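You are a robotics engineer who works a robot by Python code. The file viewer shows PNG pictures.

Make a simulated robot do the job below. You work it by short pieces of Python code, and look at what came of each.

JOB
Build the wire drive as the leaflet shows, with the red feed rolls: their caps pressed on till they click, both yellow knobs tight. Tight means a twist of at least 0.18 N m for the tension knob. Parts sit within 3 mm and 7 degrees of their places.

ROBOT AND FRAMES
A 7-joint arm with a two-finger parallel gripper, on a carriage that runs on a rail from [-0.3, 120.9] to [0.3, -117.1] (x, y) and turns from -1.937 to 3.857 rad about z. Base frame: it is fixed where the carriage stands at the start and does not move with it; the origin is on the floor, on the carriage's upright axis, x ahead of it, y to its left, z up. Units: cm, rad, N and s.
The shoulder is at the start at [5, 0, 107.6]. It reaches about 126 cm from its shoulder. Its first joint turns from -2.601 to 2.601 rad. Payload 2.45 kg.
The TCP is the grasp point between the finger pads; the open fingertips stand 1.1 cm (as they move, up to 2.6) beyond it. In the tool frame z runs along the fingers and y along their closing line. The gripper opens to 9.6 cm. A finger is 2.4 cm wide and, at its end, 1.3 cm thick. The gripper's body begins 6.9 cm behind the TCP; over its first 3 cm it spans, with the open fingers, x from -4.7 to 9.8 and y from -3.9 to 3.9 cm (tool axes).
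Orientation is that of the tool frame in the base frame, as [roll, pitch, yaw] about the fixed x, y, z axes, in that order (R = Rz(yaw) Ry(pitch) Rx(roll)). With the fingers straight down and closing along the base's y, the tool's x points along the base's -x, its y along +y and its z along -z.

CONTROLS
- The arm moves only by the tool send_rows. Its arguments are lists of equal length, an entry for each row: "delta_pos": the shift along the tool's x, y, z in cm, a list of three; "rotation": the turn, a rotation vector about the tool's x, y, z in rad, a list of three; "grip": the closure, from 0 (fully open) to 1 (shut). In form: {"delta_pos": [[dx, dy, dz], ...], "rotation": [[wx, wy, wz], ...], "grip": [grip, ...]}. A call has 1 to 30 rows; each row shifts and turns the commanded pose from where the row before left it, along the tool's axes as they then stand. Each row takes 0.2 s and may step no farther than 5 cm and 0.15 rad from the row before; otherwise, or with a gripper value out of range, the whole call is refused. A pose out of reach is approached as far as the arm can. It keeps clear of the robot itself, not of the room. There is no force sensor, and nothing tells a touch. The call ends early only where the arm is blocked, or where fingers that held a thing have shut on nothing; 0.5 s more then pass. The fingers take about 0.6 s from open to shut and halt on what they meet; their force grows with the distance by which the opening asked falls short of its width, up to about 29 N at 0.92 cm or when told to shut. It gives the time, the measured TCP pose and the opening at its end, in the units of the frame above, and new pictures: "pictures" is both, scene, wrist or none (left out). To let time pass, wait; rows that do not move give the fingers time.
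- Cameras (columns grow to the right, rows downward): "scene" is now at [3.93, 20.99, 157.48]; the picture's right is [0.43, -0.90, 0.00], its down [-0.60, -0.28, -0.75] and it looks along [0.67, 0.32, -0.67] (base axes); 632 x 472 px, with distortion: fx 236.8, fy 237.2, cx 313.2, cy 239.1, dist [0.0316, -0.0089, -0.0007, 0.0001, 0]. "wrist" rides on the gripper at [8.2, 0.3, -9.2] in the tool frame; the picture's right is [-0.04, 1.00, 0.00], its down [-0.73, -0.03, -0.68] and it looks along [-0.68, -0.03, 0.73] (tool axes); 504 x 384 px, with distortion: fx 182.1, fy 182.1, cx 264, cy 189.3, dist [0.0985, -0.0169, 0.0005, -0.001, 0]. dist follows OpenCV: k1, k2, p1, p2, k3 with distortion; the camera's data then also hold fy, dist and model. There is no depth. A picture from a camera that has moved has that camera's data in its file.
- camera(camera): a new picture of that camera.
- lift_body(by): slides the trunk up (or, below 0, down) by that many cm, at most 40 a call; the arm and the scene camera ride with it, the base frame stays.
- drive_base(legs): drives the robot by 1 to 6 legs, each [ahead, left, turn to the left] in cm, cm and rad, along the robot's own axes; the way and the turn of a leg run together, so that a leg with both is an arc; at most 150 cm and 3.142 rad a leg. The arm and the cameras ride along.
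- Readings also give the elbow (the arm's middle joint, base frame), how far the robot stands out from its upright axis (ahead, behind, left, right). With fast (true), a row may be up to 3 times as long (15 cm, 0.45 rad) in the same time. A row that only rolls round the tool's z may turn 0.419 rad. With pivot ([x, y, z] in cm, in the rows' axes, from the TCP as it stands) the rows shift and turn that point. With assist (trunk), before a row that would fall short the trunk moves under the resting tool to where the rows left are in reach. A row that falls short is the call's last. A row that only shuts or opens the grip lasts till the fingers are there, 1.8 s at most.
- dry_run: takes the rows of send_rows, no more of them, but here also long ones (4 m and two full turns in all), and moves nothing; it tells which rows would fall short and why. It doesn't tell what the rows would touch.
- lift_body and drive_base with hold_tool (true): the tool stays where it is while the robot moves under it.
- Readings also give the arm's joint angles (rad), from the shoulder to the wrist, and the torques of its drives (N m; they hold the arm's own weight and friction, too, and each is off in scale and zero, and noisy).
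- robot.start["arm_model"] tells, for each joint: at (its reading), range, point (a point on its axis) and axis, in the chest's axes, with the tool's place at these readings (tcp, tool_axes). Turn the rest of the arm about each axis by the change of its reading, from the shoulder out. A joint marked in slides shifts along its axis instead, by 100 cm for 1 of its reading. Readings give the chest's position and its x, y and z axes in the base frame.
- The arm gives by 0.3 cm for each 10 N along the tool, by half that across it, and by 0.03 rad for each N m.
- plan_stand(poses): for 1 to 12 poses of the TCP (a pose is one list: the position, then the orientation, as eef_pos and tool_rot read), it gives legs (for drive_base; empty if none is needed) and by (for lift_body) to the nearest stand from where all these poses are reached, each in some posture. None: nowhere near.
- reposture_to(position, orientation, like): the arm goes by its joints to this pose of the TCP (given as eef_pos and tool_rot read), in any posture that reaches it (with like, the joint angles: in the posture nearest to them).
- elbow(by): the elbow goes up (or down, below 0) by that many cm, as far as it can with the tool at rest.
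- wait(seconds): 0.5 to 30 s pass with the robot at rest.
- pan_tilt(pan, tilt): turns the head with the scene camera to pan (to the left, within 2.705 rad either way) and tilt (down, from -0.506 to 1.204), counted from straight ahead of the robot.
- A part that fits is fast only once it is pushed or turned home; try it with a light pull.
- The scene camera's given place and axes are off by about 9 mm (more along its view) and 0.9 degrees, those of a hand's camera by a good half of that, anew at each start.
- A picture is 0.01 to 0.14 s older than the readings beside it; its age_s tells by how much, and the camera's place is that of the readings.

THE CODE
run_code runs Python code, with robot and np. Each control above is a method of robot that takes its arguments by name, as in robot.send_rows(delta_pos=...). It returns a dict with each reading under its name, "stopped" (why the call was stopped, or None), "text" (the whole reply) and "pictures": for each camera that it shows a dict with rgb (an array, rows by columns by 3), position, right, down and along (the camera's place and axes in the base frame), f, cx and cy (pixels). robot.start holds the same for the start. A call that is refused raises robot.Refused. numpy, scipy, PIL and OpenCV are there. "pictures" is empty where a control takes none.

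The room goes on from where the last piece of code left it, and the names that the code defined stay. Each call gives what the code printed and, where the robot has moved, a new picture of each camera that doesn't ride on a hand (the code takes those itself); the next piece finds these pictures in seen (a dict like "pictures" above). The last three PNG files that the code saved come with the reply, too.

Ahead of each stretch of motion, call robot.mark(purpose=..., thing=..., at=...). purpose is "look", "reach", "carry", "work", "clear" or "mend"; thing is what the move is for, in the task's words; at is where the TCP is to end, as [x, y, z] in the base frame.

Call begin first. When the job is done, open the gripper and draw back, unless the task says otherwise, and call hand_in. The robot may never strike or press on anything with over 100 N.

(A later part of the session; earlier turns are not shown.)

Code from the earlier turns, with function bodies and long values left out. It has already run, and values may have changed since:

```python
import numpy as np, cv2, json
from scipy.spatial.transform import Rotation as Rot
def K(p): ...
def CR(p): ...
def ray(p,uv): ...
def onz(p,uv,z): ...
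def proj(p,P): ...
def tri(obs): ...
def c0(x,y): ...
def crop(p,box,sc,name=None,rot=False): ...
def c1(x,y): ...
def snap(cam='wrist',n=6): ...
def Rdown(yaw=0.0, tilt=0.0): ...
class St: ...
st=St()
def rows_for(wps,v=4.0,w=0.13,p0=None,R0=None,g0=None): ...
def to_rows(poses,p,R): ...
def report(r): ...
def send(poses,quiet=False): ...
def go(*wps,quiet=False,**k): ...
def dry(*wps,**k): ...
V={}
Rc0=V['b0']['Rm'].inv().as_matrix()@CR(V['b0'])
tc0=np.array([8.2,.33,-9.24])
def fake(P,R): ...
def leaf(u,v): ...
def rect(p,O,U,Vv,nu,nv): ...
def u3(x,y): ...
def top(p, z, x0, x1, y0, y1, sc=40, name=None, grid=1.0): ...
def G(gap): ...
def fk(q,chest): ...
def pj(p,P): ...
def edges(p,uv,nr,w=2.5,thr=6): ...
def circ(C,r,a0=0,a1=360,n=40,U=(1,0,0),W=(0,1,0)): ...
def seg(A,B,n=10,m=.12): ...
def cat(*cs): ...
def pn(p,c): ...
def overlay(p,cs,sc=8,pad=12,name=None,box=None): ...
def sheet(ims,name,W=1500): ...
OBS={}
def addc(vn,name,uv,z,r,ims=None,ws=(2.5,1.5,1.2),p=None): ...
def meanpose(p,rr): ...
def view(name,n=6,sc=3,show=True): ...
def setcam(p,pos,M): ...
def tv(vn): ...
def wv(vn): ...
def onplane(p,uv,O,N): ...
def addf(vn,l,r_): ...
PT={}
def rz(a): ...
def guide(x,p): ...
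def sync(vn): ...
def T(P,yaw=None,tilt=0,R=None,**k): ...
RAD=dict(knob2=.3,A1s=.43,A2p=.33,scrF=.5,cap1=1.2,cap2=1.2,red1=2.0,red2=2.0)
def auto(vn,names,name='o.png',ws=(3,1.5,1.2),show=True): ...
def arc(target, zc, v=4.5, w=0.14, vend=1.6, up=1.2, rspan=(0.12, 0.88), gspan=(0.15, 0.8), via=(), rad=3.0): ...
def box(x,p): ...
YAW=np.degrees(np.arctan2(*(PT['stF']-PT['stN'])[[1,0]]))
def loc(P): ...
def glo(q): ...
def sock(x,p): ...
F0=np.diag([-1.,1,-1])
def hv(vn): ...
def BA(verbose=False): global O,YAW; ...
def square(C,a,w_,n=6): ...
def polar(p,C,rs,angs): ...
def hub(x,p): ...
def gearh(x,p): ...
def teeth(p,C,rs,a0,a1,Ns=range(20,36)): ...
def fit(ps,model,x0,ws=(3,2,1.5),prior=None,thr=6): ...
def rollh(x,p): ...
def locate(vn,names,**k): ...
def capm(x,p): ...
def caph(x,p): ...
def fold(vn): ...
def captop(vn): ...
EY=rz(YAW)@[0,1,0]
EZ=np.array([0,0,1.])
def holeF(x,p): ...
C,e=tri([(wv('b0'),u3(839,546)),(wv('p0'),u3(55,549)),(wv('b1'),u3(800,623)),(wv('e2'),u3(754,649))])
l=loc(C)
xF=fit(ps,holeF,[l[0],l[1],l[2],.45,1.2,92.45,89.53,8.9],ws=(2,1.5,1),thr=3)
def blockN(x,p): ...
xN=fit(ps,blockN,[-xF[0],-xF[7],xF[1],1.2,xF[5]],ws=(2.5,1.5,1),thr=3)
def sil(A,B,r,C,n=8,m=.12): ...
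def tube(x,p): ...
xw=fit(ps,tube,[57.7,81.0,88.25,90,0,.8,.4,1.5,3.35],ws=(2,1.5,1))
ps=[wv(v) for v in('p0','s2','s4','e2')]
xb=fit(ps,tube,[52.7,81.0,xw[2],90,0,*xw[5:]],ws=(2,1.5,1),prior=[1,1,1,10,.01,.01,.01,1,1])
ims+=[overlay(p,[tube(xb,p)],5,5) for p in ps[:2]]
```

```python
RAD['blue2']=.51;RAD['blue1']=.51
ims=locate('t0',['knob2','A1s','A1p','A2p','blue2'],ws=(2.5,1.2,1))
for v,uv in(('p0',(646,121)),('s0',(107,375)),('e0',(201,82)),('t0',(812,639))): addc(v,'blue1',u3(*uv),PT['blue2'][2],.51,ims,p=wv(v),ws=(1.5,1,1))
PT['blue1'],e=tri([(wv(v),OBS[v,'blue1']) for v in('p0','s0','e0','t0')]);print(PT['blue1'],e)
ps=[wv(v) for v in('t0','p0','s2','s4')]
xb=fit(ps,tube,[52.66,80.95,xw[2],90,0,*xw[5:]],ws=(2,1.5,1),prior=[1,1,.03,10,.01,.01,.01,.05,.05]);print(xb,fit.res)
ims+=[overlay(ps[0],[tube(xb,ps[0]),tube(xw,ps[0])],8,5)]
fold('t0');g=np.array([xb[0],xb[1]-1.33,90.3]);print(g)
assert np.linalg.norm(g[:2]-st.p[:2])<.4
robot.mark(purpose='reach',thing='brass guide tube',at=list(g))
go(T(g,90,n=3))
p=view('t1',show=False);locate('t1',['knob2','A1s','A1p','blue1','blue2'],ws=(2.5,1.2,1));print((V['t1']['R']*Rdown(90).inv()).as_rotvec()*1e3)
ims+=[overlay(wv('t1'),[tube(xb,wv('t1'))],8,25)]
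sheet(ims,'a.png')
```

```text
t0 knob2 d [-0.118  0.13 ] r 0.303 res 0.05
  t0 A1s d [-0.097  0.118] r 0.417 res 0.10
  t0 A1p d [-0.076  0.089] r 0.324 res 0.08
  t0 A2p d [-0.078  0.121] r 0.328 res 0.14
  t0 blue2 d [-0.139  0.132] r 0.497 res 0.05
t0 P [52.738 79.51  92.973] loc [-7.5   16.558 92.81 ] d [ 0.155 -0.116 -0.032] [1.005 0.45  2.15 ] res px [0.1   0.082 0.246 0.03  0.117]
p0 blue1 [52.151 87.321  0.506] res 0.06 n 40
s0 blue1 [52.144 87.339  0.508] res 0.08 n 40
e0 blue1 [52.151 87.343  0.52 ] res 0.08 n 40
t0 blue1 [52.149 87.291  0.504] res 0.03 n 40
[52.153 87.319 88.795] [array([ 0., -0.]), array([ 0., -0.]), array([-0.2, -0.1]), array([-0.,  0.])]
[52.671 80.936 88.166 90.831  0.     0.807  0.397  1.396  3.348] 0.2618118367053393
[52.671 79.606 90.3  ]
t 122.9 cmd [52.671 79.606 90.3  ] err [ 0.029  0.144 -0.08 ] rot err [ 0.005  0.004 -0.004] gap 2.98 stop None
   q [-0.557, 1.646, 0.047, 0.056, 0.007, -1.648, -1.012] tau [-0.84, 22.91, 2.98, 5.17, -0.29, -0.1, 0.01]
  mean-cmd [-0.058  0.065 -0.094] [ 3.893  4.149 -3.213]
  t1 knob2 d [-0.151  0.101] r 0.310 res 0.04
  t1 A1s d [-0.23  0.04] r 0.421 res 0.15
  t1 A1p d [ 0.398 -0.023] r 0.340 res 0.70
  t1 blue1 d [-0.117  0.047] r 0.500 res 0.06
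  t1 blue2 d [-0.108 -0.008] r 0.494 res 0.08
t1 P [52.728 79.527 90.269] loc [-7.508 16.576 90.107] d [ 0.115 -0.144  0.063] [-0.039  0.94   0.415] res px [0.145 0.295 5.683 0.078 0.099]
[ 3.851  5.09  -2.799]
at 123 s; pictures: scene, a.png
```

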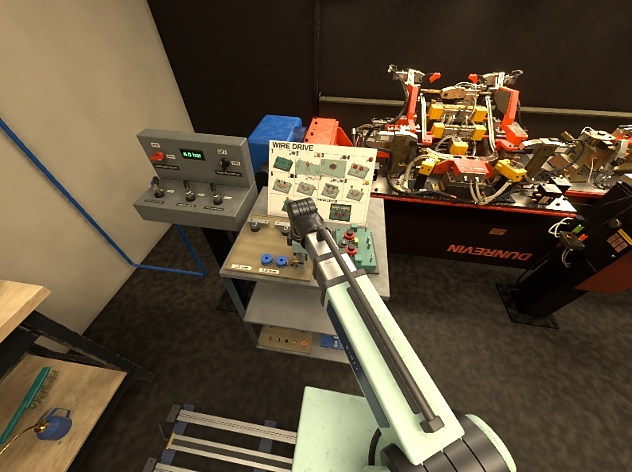

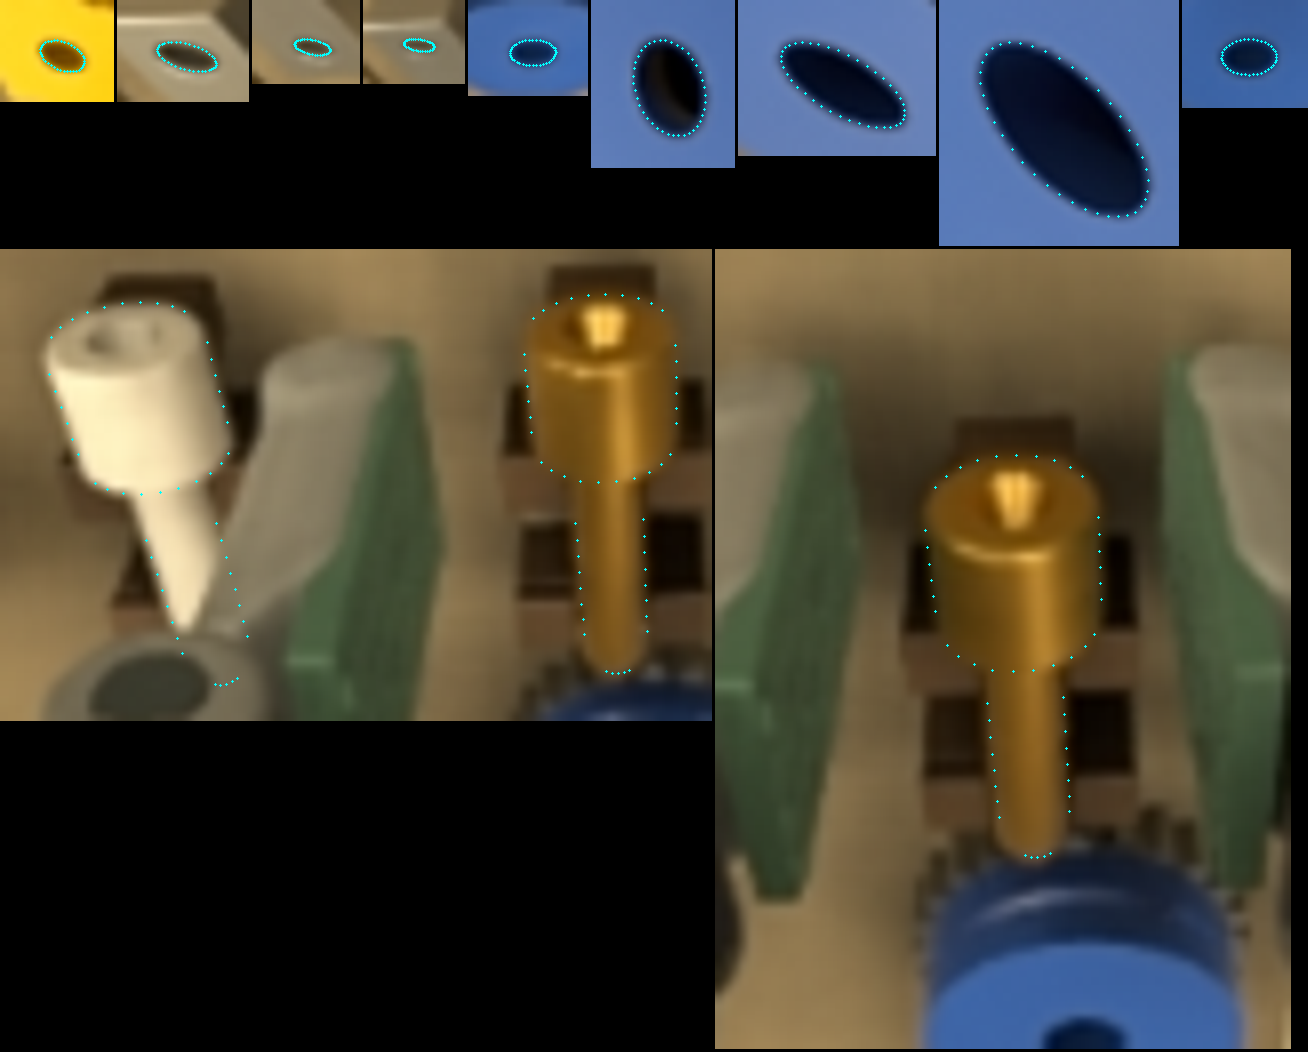

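```python
import time
del OBS['t1','A1p']
go(dict(p=st.p+[-.03,0,0]),dict(g=1.0))
p=view('t2',show=False);locate('t2',['knob2','A1s','blue1'],ws=(2.5,1.2,1))
for k in [k for k in OBS if k[0] in('c4','c5','c6','e4','e5','e6','e8','e10','e11','e14','e15','e17','b4','b2','t2')]: OBS.pop(k)
t=time.time();BA();print(time.time()-t)
locate('t2',['knob2','A1s','blue1'],ws=(2.5,1.2,1))
for v in('t0','t1','p0','p1','q0','r0','c0','e0','b0','e2'): print(v,V[v]['P']-V[v]['P0'])
xw=fit([wv(v) for v in('p0','d0','q2','s2','e2','q4','e0')],tube,xw,ws=(2,1.5,1));print(xw)
xb=fit([wv(v) for v in('t0','t1','p0','s2','s4')],tube,[*xb[:2],xw[2],*xb[3:]],ws=(2,1.5,1),prior=[1,1,.03,10,.01,.01,.01,.05,.05]);print(xb)
def inhand(vn,P): return F0@V[vn]['R'].inv().apply(np.array(P)-V[vn]['P'])
Sh=inhand('t2',xb[:3]);Th=inhand('t2',xb[:3]+[0,3.35,0]);print(Sh,Th)
q=hv('t2');q['held']=True
xh=fit(q,tube,[*Sh,0,np.degrees((Th[2]-Sh[2])/3.35),*xb[5:]],ws=(2,1.5,1),prior=[1,1,.001,10,10,.01,.01,.01,.001]);print(xh,fit.res)
overlay(q,[tube(xh,q)],8,25,'a.png');
```

```text
t 123.8 cmd [52.641 79.606 90.3  ] err [-0.151  0.154  0.   ] rot err [ 0.006  0.004 -0.001] gap 1.53 stop None
   q [-0.559, 1.648, 0.047, 0.056, 0.005, -1.648, -1.011] tau [-0.6, 22.82, 2.85, 5.54, -0.12, -0.16, 0.05]
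  mean-cmd [-0.114  0.127  0.054] [ 3.663  2.851 -1.423]
  t2 knob2 d [-0.032  0.232] r 0.312 res 0.05
  t2 A1s d [0.043 0.269] r 0.422 res 0.13
  t2 blue1 d [-0.113  0.266] r 0.507 res 0.04
t2 P [52.642 79.589 90.27 ] loc [-7.585 16.649 90.107] d [ 0.115 -0.144 -0.084] [0.181 0.391 0.356] res px [0.055 0.036 0.017]
HE [ 7.864  0.477 -8.994] +- [0.032 0.012 0.112] rot mrad [3.076 7.364 1.383] +- [0.671 1.242 0.821] finger [ 1.368  1.232  1.192  1.088  1.171 -3.146]
plate [62.212 64.044  0.229] 7.34977370928534
30.503303289413452
  t2 knob2 d [ 0.075 -0.072] r 0.310 res 0.04
  t2 A1s d [ 0.071 -0.076] r 0.419 res 0.11
  t2 blue1 d [ 0.075 -0.07 ] r 0.504 res 0.04
t2 P [52.564 79.664 90.27 ] loc [-7.571 16.726 90.04 ] d [ 0.037 -0.07  -0.084] [-0.17   0.105  0.127] res px [0.018 0.013 0.006]
t0 [ 0.066 -0.029 -0.033]
t1 [ 0.03  -0.06   0.044]
p0 [0.033 0.039 0.043]
p1 [ 0.001 -0.079 -0.015]
q0 [-0.024 -0.012 -0.008]
r0 [-0.012 -0.012  0.002]
c0 [0.049 0.017 0.026]
e0 [-0.003  0.067  0.007]
b0 [0.048 0.037 0.026]
e2 [-0.034 -0.005  0.004]
[57.597 80.944 88.266 90.161 -0.065  0.81   0.406  1.429  3.381]
[52.593 80.923 88.248 90.348  0.001  0.808  0.401  1.397  3.387]
[ 1.253 -0.033 -2.027] [ 4.603 -0.029 -2.038]
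[ 1.238  0.007 -2.027 -0.276  0.302  0.808  0.401  1.398  3.387] 0.15163430024844848
at 124 s; pictures: scene, a.png
```

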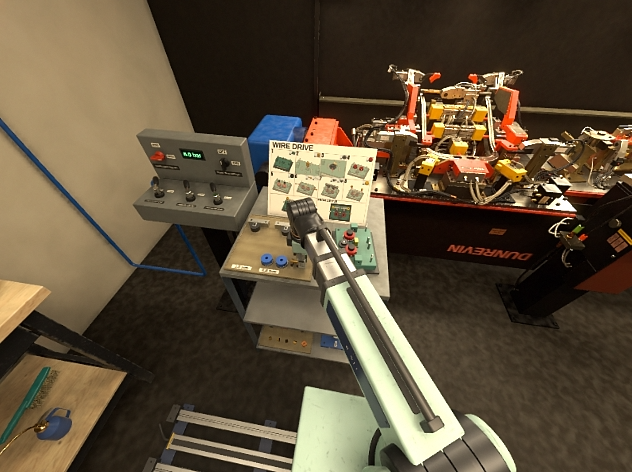

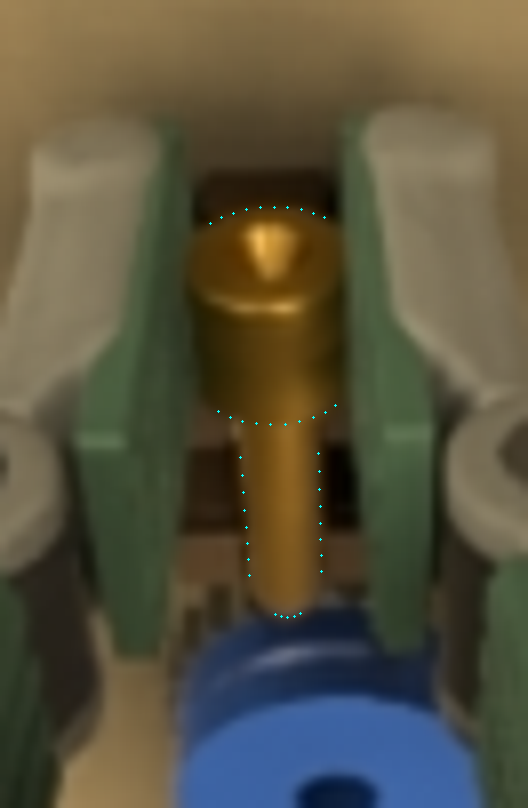

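```python
fold('t2')
def meanpose(p,rr):
    Cx=Rot.from_matrix(np.array(rr['chest axes']).T);P,R=fk(rr['joint angles'],np.zeros(3));P=Cx.apply(P)+rr['chest position'];R=Cx*R;Rcam=Rot.from_matrix(CR(p)@Rc0.T)
    p['P0']=(P+p['tcp']+p['position']-Rcam.apply(tc0))/3; p['R0']=Rot.concatenate([R,p['Rm'],Rcam]).mean()
ZB=91.01
pre=glo([-9.0-.55-3.39-xh[0],-2.05,ZB-xh[2]]);print(pre)
robot.mark(purpose='carry',thing='brass guide tube',at=list(pre))
go(dict(p=st.p+[0,0,.8]),dict(p=st.p+[0,0,5.5],n=3))
r=robot.drive_base(legs=[[0,-10,0]]);print(r['text']);st.r=r
assert not r['stopped'] and r['finger_gap']>1.3
st.p=np.array(r['eef_pos'],float);st.R=Rot.from_euler('xyz',r['tool_rot'])
p=view('t3',sc=2);fold('t3')
send(arc(T(pre+rz(YAW)@[-.3,0,0],YAW+.25),95.8,v=2.5,vend=.8,rspan=(0,.8),rad=2))
p=view('t4')
```

```text
[48.413 60.197 93.266]
t 125.1 cmd [52.564 79.664 95.77 ] err [ 0.096 -0.044  0.04 ] rot err [0.001 0.001 0.   ] gap 1.53 stop None
   q [-0.557, 1.744, 0.051, 0.059, 0.005, -1.745, -1.012] tau [-0.53, 23.83, 5.7, 9.2, -0.18, -0.36, 0.13]
time_s: 126.5
eef_pos: [52.57, 69.68, 95.79]
tool_rot: [3.138, 0.004, -1.575]
finger_gap: 1.53
joint angles: [-0.557, 1.744, 0.051, 0.059, 0.005, -1.745, -1.011]
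joint torques: [-0.23, 23.59, 5.64, 8.67, -0.02, -0.11, 0.03]
elbow: [44.58, 64.44, 115.56]
trunk travel left (down, up): [-58.1, 12.9]
robot x, y, heading: [-0.1, 40.06, 0.004]
stands out: [57.8, 26.7, 101.8, 178.3]
chest position: [-0.15, 40.03, 107.68]
chest axes: [[1.0, -0.0026, 0.0], [0.0026, 1.0, 0.0002], [0.0, -0.0002, 1.0]]
head pan, tilt: [0.148, 0.848]
  mean-cmd [0.022 0.007 0.048] [-1.283 -0.629 -0.382]
t 129.7 cmd [48.115 60.158 93.266] err [0.065 0.022 0.174] rot err [-0.003  0.003  0.004] gap 1.53 stop None
   q [-0.438, 1.723, 0.007, 0.016, 0.0, -1.724, 0.302] tau [-0.54, 18.87, 5.36, 8.65, -0.11, -0.14, 0.03]
  mean-cmd [0.082 0.007 0.101] [-1.792  2.502  1.817]
at 130 s; pictures: scene, t3.png, t4.png
```

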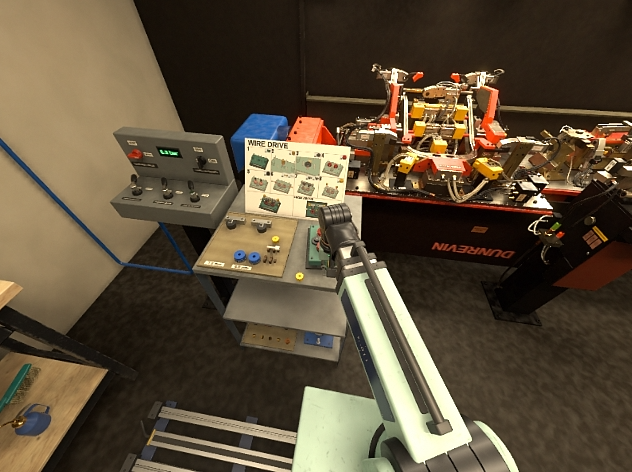

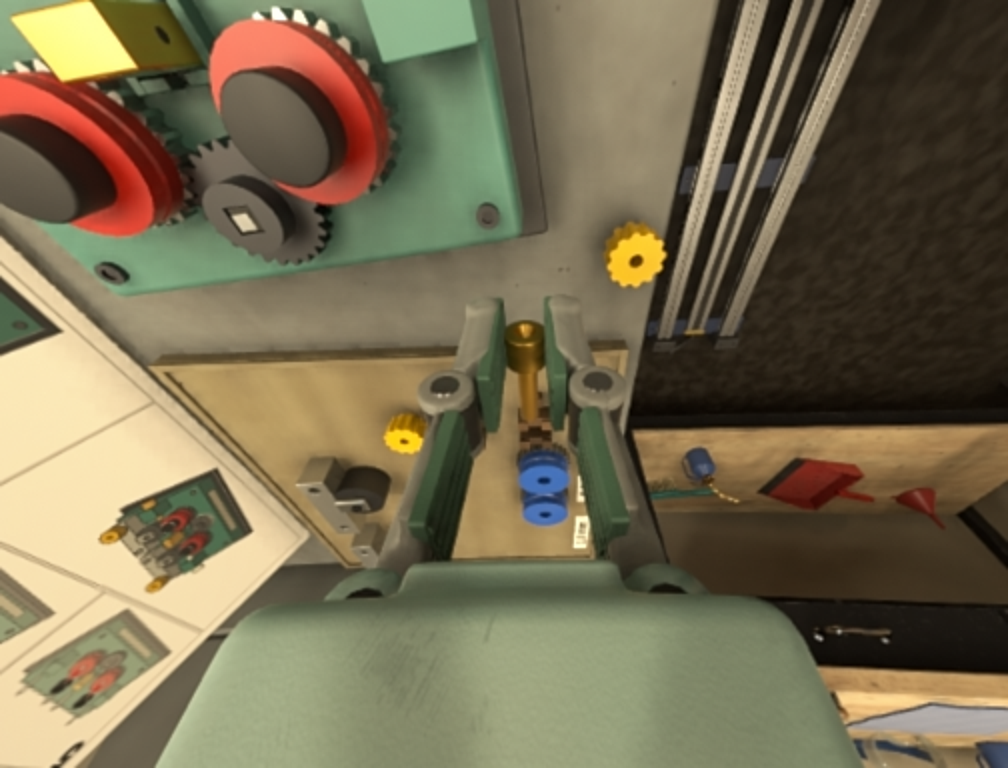

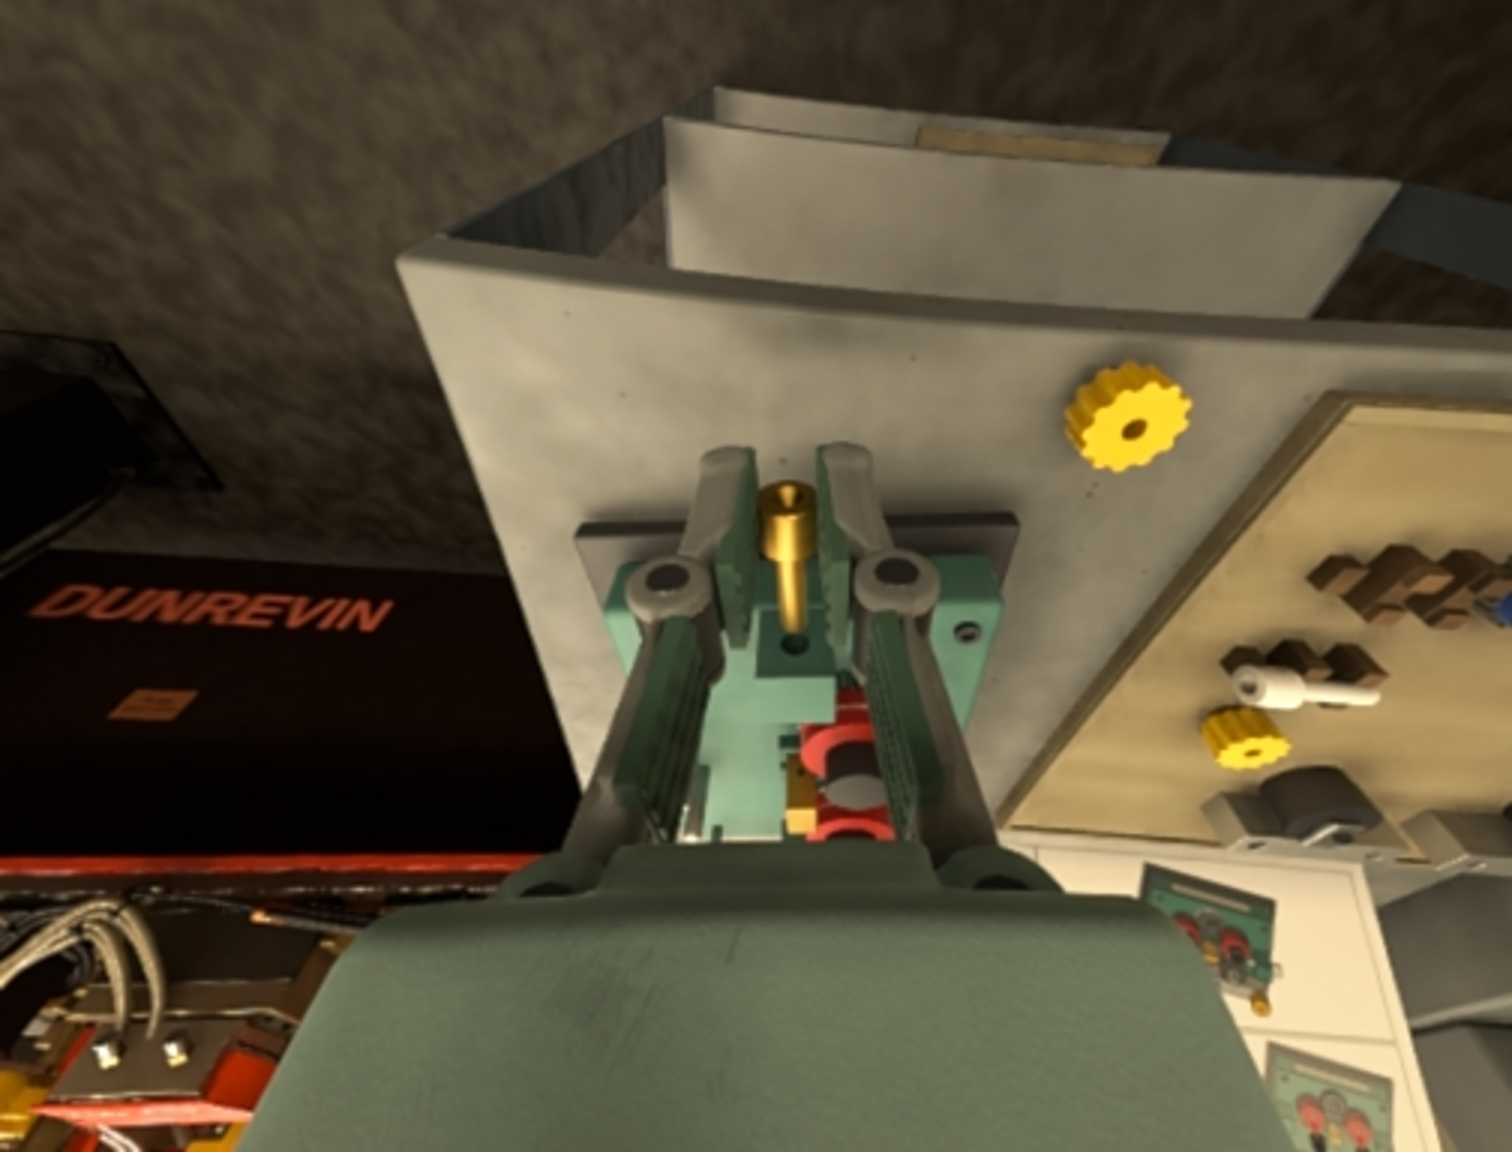

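```python
ims=locate('t3',['scrN','scrF','sq','knob2','blue1','blue2','A1s'],ws=(3,1.2,1))
RAD['knob1']=.305
addc('t3','knob1',(317.8,130.3),87.6,.3,ims,p=wv('t3'));addc('t4','knob1',u3(1133,429),87.6,.3,ims,p=wv('t4'))
ims+=locate('t4',['scrN','knob2','A1s'],ws=(2,1.2,1))
PT['knob1'],e=tri([(wv(v),OBS[v,'knob1']) for v in('t3','t4')]);print(PT['knob1'],e,PT['knob2'])
def holeN(x,p):
    c=lambda j,z:glo([x[0],x[1]+j,z])
    return cat(circ(c(0,x[2]),x[3],-20,200,16,U=EY,W=EZ),seg(c(-1.18,x[4]),c(1.18,x[4])),seg(c(-1.18,x[4]-1.2),c(-1.18,x[4]),5),seg(c(1.18,x[4]-.9),c(1.18,x[4]),5),seg(glo([x[0]+2.38,x[1]+.3,x[4]]),glo([x[0]+2.38,x[1]+1.18,x[4]]),6),seg(glo([x[0]+.8,x[1]+1.18,x[4]]),glo([x[0]+2.38,x[1]+1.18,x[4]]),6))
p=wv('t4');xn=fit(p,holeN,[-9.0,-2.05,ZB,.436,92.27],ws=(2,1.5,1),prior=[1,1,1,.02,.04],thr=3);print('block',xn,fit.res)
q=hv('t4');q['held']=True
xh2=fit(q,tube,xh,ws=(2,1.5,1),prior=[1,1,.001,10,10,.01,.01,.01,.001]);print(xh2,fit.res)
def w_of(vn,h): return V[vn]['P']+V[vn]['R'].apply(F0@np.array(h))
def tip_of(x,L=3.39): a,b=np.radians(x[3:5]);return x[:3]+L*np.array([np.cos(a)*np.cos(b),np.sin(a)*np.cos(b),np.sin(b)])
print('shoulder',loc(w_of('t4',xh2[:3])),'tip',loc(w_of('t4',tip_of(xh2))),(V['t4']['R']*Rdown(YAW).inv()).as_rotvec()*1e3)
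sheet(ims+[overlay(p,[holeN(xn,p)],12,8),overlay(q,[tube(xh2,q)],10,10)],'a.png')
```

```text
t3 scrN d [-0.072  0.081] r 0.482 res 0.13
  t3 scrF d [-0.075  0.068] r 0.489 res 0.37
  t3 sq d [-0.058  0.087] r 0.305 res 0.37
  t3 knob2 d [-0.011  0.08 ] r 0.284 res 0.07
  t3 blue1 d [-0.05   0.141] r 0.495 res 0.09
  t3 blue2 d [-0.034  0.115] r 0.500 res 0.08
  t3 A1s d [0.028 0.003] r 0.412 res 0.17
t3 P [52.646 69.594 95.828] loc [-8.777  6.729 95.598] d [ 0.054 -0.093 -0.01 ] [-0.208 -1.134  1.547] res px [0.199 0.097 0.136 0.224 0.128 0.052 0.641]
t3 knob1 [47.276 69.935  0.317] res 0.04 n 40
t4 knob1 [47.424 70.067  0.316] res 0.06 n 40
  t4 scrN d [0.042 0.045] r 0.486 res 0.22
  t4 knob2 d [0.112 0.143] r 0.302 res 0.05
  t4 A1s d [0.141 0.152] r 0.427 res 0.16
t4 P [48.217 60.153 93.315] loc [-14.378  -2.068  93.086] d [ 0.02  -0.013 -0.052] [-1.065 -0.3    0.355] res px [0.02  0.068 0.044]
[47.324 69.859 87.784] [array([0. , 0.1]), array([-0.2, -0. ])] [61.79  82.129 88.664]
block [-8.988 -2.053 91.042  0.445 92.325] 0.08272926302304077
[ 1.248  0.004 -2.027  1.621 -0.276  0.804  0.366  1.395  3.387] 0.14250233409833948
shoulder [-13.135  -2.061  91.056] tip [-9.747 -1.943 91.031] [-2.853  2.209  6.534]
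at 130 s; pictures: a.png
```

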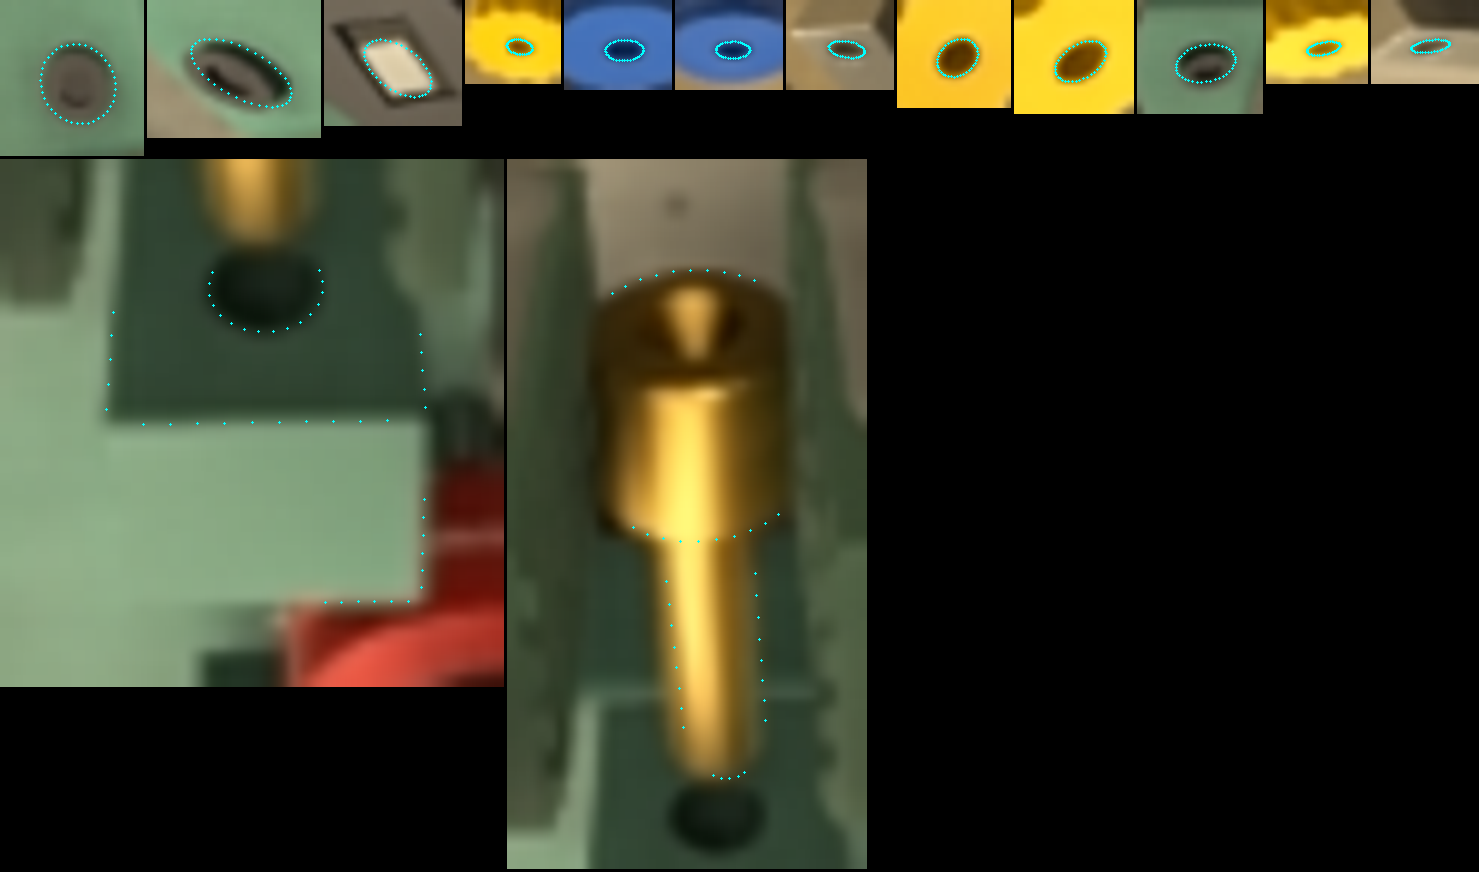

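```python
fold('t4');EX=rz(YAW)@[1,0,0];EY=rz(YAW)@[0,1,0];A=st.p.copy()+[0,0,-.01];tau0=np.array(st.r['joint torques'])
robot.mark(purpose='work',thing='brass guide tube',at=list(A+EX*4.15))
go(dict(p=A+EX*1.5,R=Rdown(YAW+.15),n=4))
p=view('t5',show=False);ims=locate('t5',['scrN','knob2','knob1','A1s'],ws=(2,1.2,1));print(np.array(st.r['joint torques'])-tau0)
q=hv('t5');q['held']=True
sheet(ims+[overlay(q,[tube(xh,q)],10,18)],'a.png')
```

```text
t 130.9 cmd [49.705 60.345 93.305] err [-0.105  0.155 -0.035] rot err [ 0.006  0.003 -0.004] gap 1.53 stop None
   q [-0.428, 1.717, 0.014, 0.023, 0.007, -1.717, 0.298] tau [-0.51, 19.91, 5.2, 8.15, -0.05, -0.07, 0.15]
  mean-cmd [-0.069  0.077 -0.023] [ 5.815  3.883 -3.665]
  t5 scrN d [0.08  0.063] r 0.488 res 0.17
  t5 knob2 d [0.281 0.227] r 0.296 res 0.08
  t5 knob1 d [0.085 0.139] r 0.315 res 0.06
  t5 A1s d [-0.33  -0.178] r 0.436 res 0.23
t5 P [49.542 60.371 93.233] loc [-13.036  -2.022  93.003] d [-0.094 -0.051 -0.05 ] [-2.64  -8.022 -0.648] res px [0.172 1.01  0.109 0.874]
[ 0.03  1.04 -0.16 -0.5   0.06  0.07  0.12]
at 131 s; pictures: scene, a.png
```

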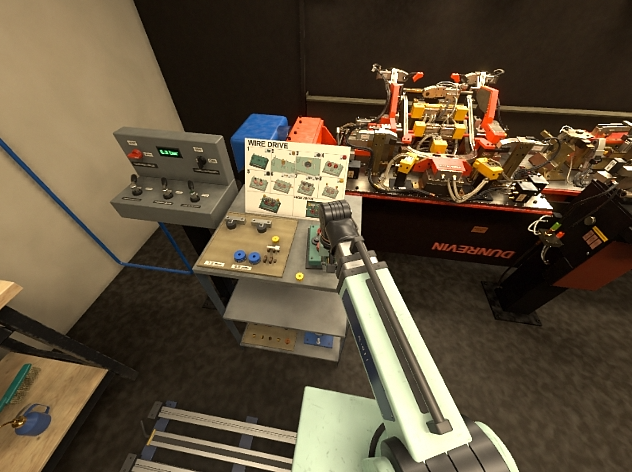

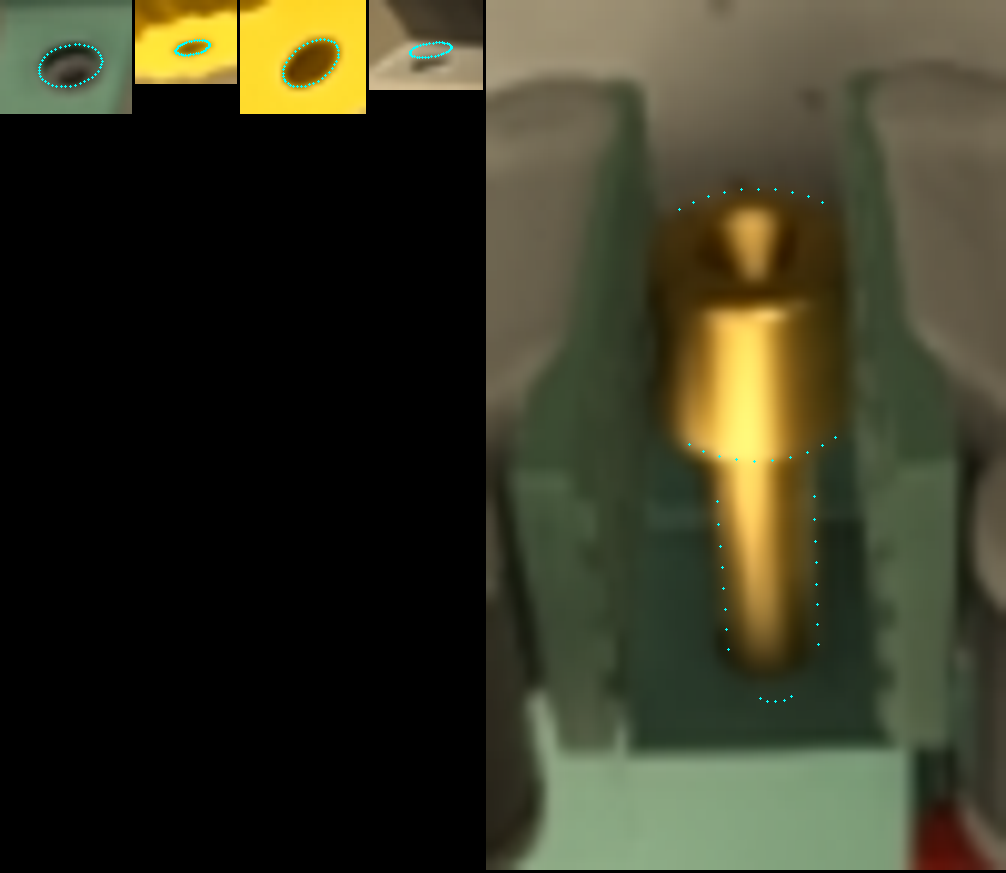

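```python
del OBS['t5','A1s'];del OBS['t3','A1s']
go(dict(p=A+EX*3.8,n=5))
if abs(st.r['joint torques'][5]-tau0[5])<1.5:
    go(dict(p=A+EX*4.5,n=3),dict(n=1))
p=view('t6',show=False);ims=locate('t6',['scrN','knob2','knob1'],ws=(2,1.2,1));print(np.array(st.r['joint torques'])-tau0)
q=hv('t6');q['held']=True
x=fit(q,tube,xh,ws=(2,1.5,1),prior=[1,1,.001,.01,.01,.01,.01,.01,.001]);print(x,'shoulder',loc(w_of('t6',x[:3])))
sheet(ims+[overlay(q,[tube(xh,q)],10,18)],'a.png')
```

```text
t 132.3 cmd [51.986 60.639 93.305] err [-0.136 -0.009 -0.065] rot err [ 0.008  0.005 -0.006] gap 1.53 stop None
   q [-0.414, 1.712, 0.024, 0.033, 0.009, -1.712, 0.286] tau [-0.96, 20.55, 4.94, 7.78, -0.23, -0.11, 0.11]
t 133.1 cmd [52.68  60.729 93.305] err [-0.41  -0.089 -0.035] rot err [ 0.006  0.005 -0.004] gap 1.53 stop None
   q [-0.41, 1.71, 0.026, 0.035, 0.009, -1.712, 0.281] tau [0.35, 21.65, 9.13, 15.62, -0.6, 1.11, 0.1]
  mean-cmd [-0.482 -0.076  0.007] [ 6.624  5.192 -4.439]
  t6 scrN d [-0.066 -0.016] r 0.480 res 0.21
  t6 knob2 d [0.05 0.1 ] r 0.300 res 0.08
  t6 knob1 d [-0.075  0.033] r 0.319 res 0.05
t6 P [52.3   60.691 93.289] loc [-10.26   -2.057  93.06 ] d [ 0.101  0.038 -0.023] [-3.28  -0.853  2.007] res px [0.093 0.019 0.055]
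[ 0.89  2.78  3.77  6.97 -0.49  1.25  0.07]
[ 1.248 -0.009 -2.026 -0.276  0.302  0.813  0.401  1.4    3.387] shoulder [-9.02  -2.058 91.028]
at 133 s; pictures: scene, a.png
```

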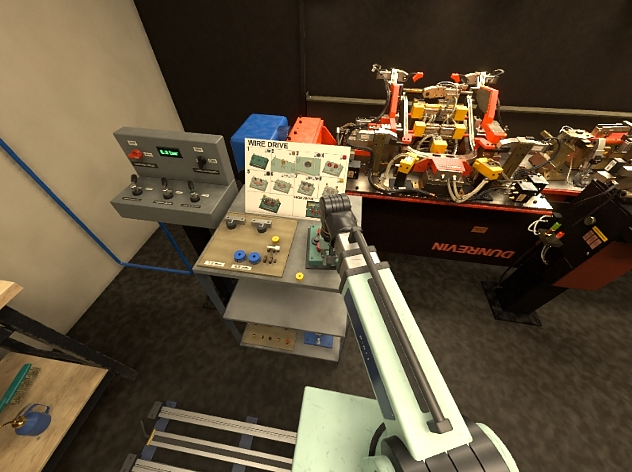

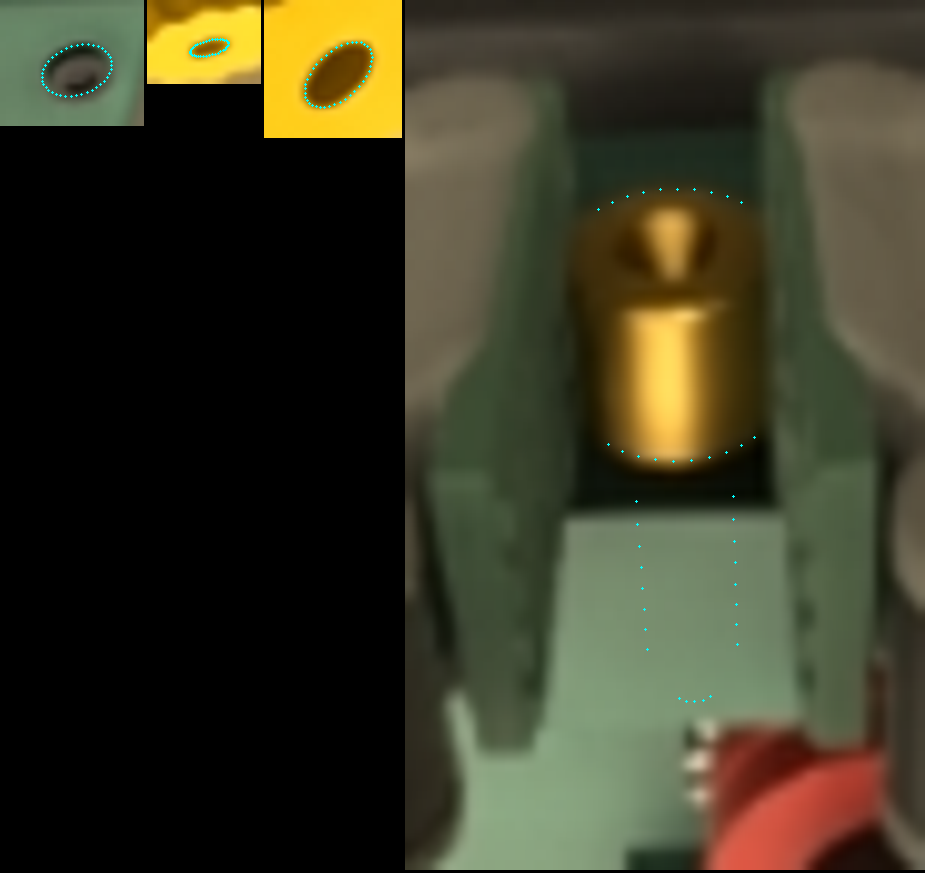

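```python
robot.mark(purpose='clear',thing='brass guide tube',at=[51.8,60.6,97])
go(dict(p=A+EX*4.2),dict(g=G(2.9)),dict(p=A+EX*3.7+[0,0,.5]),quiet=True)
st.p=st.p+[-.08,0,-.04];st.R=Rot.from_rotvec([.003,.003,-.003])*st.R
g=np.array([xw[0],xw[1]-1.3,90.3])
robot.mark(purpose='reach',thing='white guide tube',at=list(g))
send(arc(T(g+[0,0,2.7],-90),97.5,v=3.5,rspan=(.1,.93)))
p=view('u0')
```

```text
t 137.8 cmd [57.597 79.644 93.   ] err [-0.057 -0.014  0.08 ] rot err [ 0.     0.001 -0.002] gap 2.9 stop None
   q [-0.649, 1.677, 0.098, 0.105, 0.0, -1.677, 2.218] tau [-0.53, 27.08, 3.67, 5.68, -0.12, -0.08, 0.02]
  mean-cmd [-0.087  0.032  0.082] [ 1.007  0.535 -1.374]
at 138 s; pictures: scene, u0.png
```

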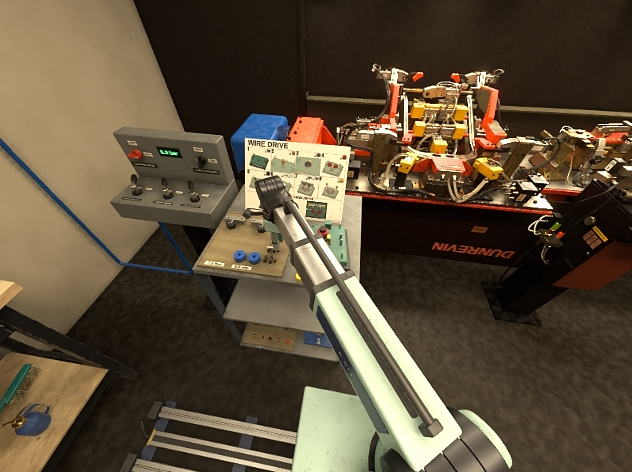

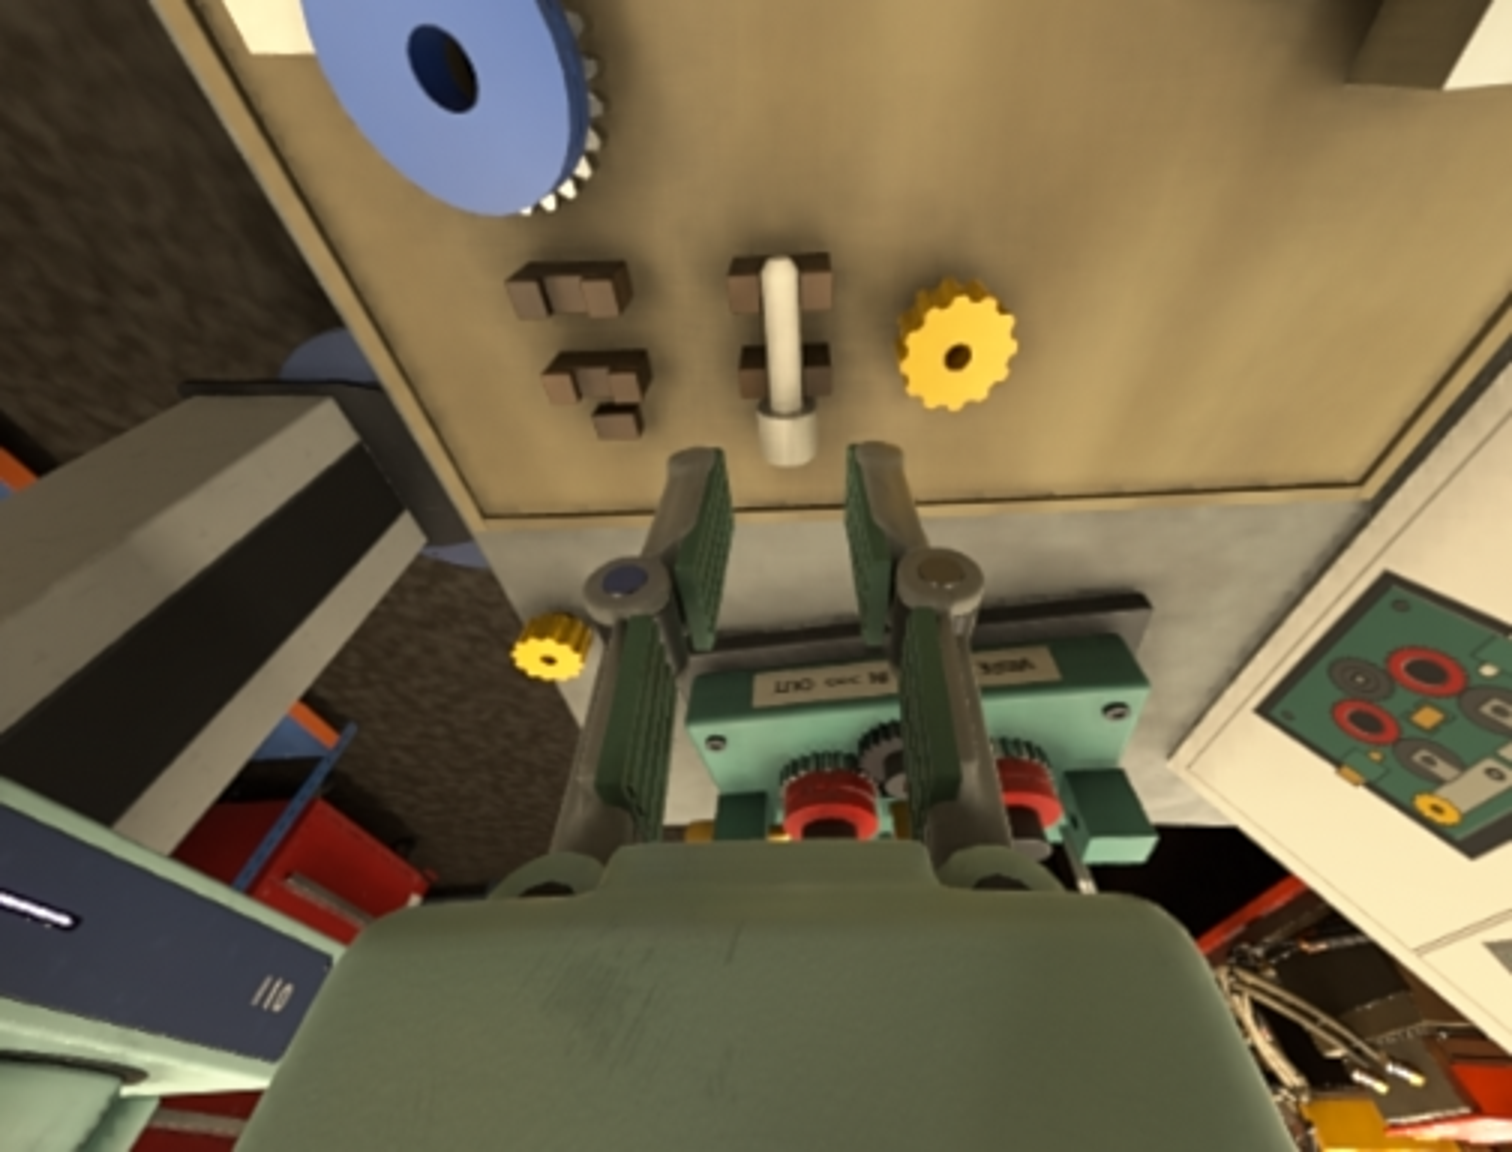

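```python
ims=locate('u0',['knob2','knob1','blue1','scrN','scrF'],ws=(2.5,1.2,1))
for k in [k for k in OBS if k[0] in('t5','t2','e12','e13','e9','e7','r3','s3','q3','c3')]: OBS.pop(k)
BA();EX=rz(YAW)@[1,0,0];EY=rz(YAW)@[0,1,0]
for v in('u0','t3','t4','t0','t1','p0','p1','q0','r0','c0','e0','b0','e2'): print(v,V[v]['P']-V[v]['P0'])
xw=fit([wv(v) for v in('u0','p0','d0','q2','s2','e2','q4','e0')],tube,xw,ws=(2,1.5,1));print(xw,V['u0']['P'])
fold('u0');g=np.array([xw[0],xw[1]-1.33,xw[2]+2.03])
assert np.linalg.norm(g[:2]-st.p[:2])<.4
robot.mark(purpose='reach',thing='white guide tube',at=list(g))
go(T(g,-90,n=3,g=G(2.5)))
p=view('u1',show=False);locate('u1',['knob2','knob1','blue1'],ws=(2.5,1.2,1))
go(dict(p=st.p+[.7*(g[0]-V['u1']['P'][0]),0,0]),dict(g=1.0))
p=view('u2',show=False);ims+=locate('u2',['knob2','knob1','blue1','scrF'],ws=(2.5,1.2,1))
Sh=inhand('u2',xw[:3]);Th=inhand('u2',xw[:3]+[0,3.39,0]);print(Sh,Th)
q=hv('u2');q['held']=True
xh=fit(q,tube,[*Sh,180,np.degrees((Th[2]-Sh[2])/3.39),*xw[5:]],ws=(2,1.5,1),prior=[1,1,.001,10,10,.01,.01,.01,.001]);print(xh,fit.res)
sheet(ims+[overlay(q,[tube(xh,q)],8,25)],'a.png')
```

```text
u0 knob2 d [-0.067 -0.088] r 0.312 res 0.05
  u0 knob1 d [-0.114 -0.056] r 0.295 res 0.07
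  u0 blue1 d [-0.098 -0.071] r 0.522 res 0.07
  u0 scrN d [-0.123 -0.091] r 0.481 res 0.30
  u0 scrF d [-0.095 -0.05 ] r 0.473 res 0.26
u0 P [57.588 79.756 93.056] loc [-2.576 16.175 92.826] d [ 0.078  0.081 -0.026] [-1.869 -1.099  0.999] res px [0.085 0.193 0.072 0.21  0.174]
HE [ 7.884  0.48  -9.021] +- [0.025 0.012 0.111] rot mrad [2.941 7.79  1.77 ] +- [0.635 0.996 0.808] finger [ 1.383  1.236  1.197  1.088  1.176 -3.154]
plate [62.176 64.04   0.247] 7.330595887831633
u0 [ 0.043  0.039 -0.024]
t3 [ 0.02  -0.056  0.004]
t4 [-0.022 -0.019 -0.042]
t0 [ 0.037 -0.007 -0.025]
t1 [ 0.002 -0.037  0.053]
p0 [0.037 0.027 0.041]
p1 [-0.004 -0.076 -0.015]
q0 [-0.021 -0.026 -0.005]
r0 [-0.017 -0.002  0.005]
c0 [0.041 0.025 0.028]
e0 [-0.002  0.057  0.012]
b0 [0.033 0.033 0.034]
e2 [-0.051 -0.007  0.006]
[57.561 80.946 88.299 90.361  0.834  0.809  0.404  1.429  3.314] [57.553 79.715 93.057]
t 138.9 cmd [57.561 79.616 90.329] err [-0.021 -0.106  0.051] rot err [-0.     0.001  0.   ] gap 2.51 stop None
   q [-0.646, 1.639, 0.096, 0.103, 0.0, -1.637, 2.215] tau [-0.81, 26.88, 2.14, 4.11, -0.13, -0.04, 0.09]
  mean-cmd [-0.052 -0.142  0.165] [ 1.602 -0.365 -0.863]
  u1 knob2 d [-0.043 -0.072] r 0.315 res 0.05
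  u1 knob1 d [-0.063 -0.06 ] r 0.289 res 0.06
  u1 blue1 d [-0.06  -0.057] r 0.524 res 0.06
u1 P [57.561 79.535 90.477] loc [-2.6   15.957 90.23 ] d [ 0.053  0.061 -0.017] [-0.703  0.361  0.527] res px [0.009 0.021 0.007]
t 139.6 cmd [57.561 79.616 90.329] err [-0.031 -0.096  0.031] rot err [ 0.    -0.001  0.   ] gap 1.62 stop None
   q [-0.648, 1.639, 0.096, 0.103, 0.0, -1.637, 2.215] tau [-0.36, 27.76, 2.46, 4.49, -0.14, -0.14, 0.06]
  mean-cmd [-0.084 -0.1    0.152] [ 1.647 -0.858 -0.198]
  u2 knob2 d [-0.056 -0.06 ] r 0.315 res 0.04
  u2 knob1 d [-0.092 -0.081] r 0.294 res 0.05
  u2 blue1 d [-0.092 -0.04 ] r 0.525 res 0.08
  u2 scrF d [-0.057 -0.058] r 0.472 res 0.19
u2 P [57.542 79.559 90.448] loc [-2.616 15.983 90.202] d [ 0.066  0.042 -0.032] [-1.278 -0.711  0.134] res px [0.048 0.032 0.019 0.024]
[-1.387  0.015 -2.15 ] [-4.777  0.015 -2.151]
[ -1.385  -0.005  -2.15  179.366   2.435   0.802   0.403   1.43    3.313] 0.11112188392183385
at 140 s; pictures: scene, a.png
```

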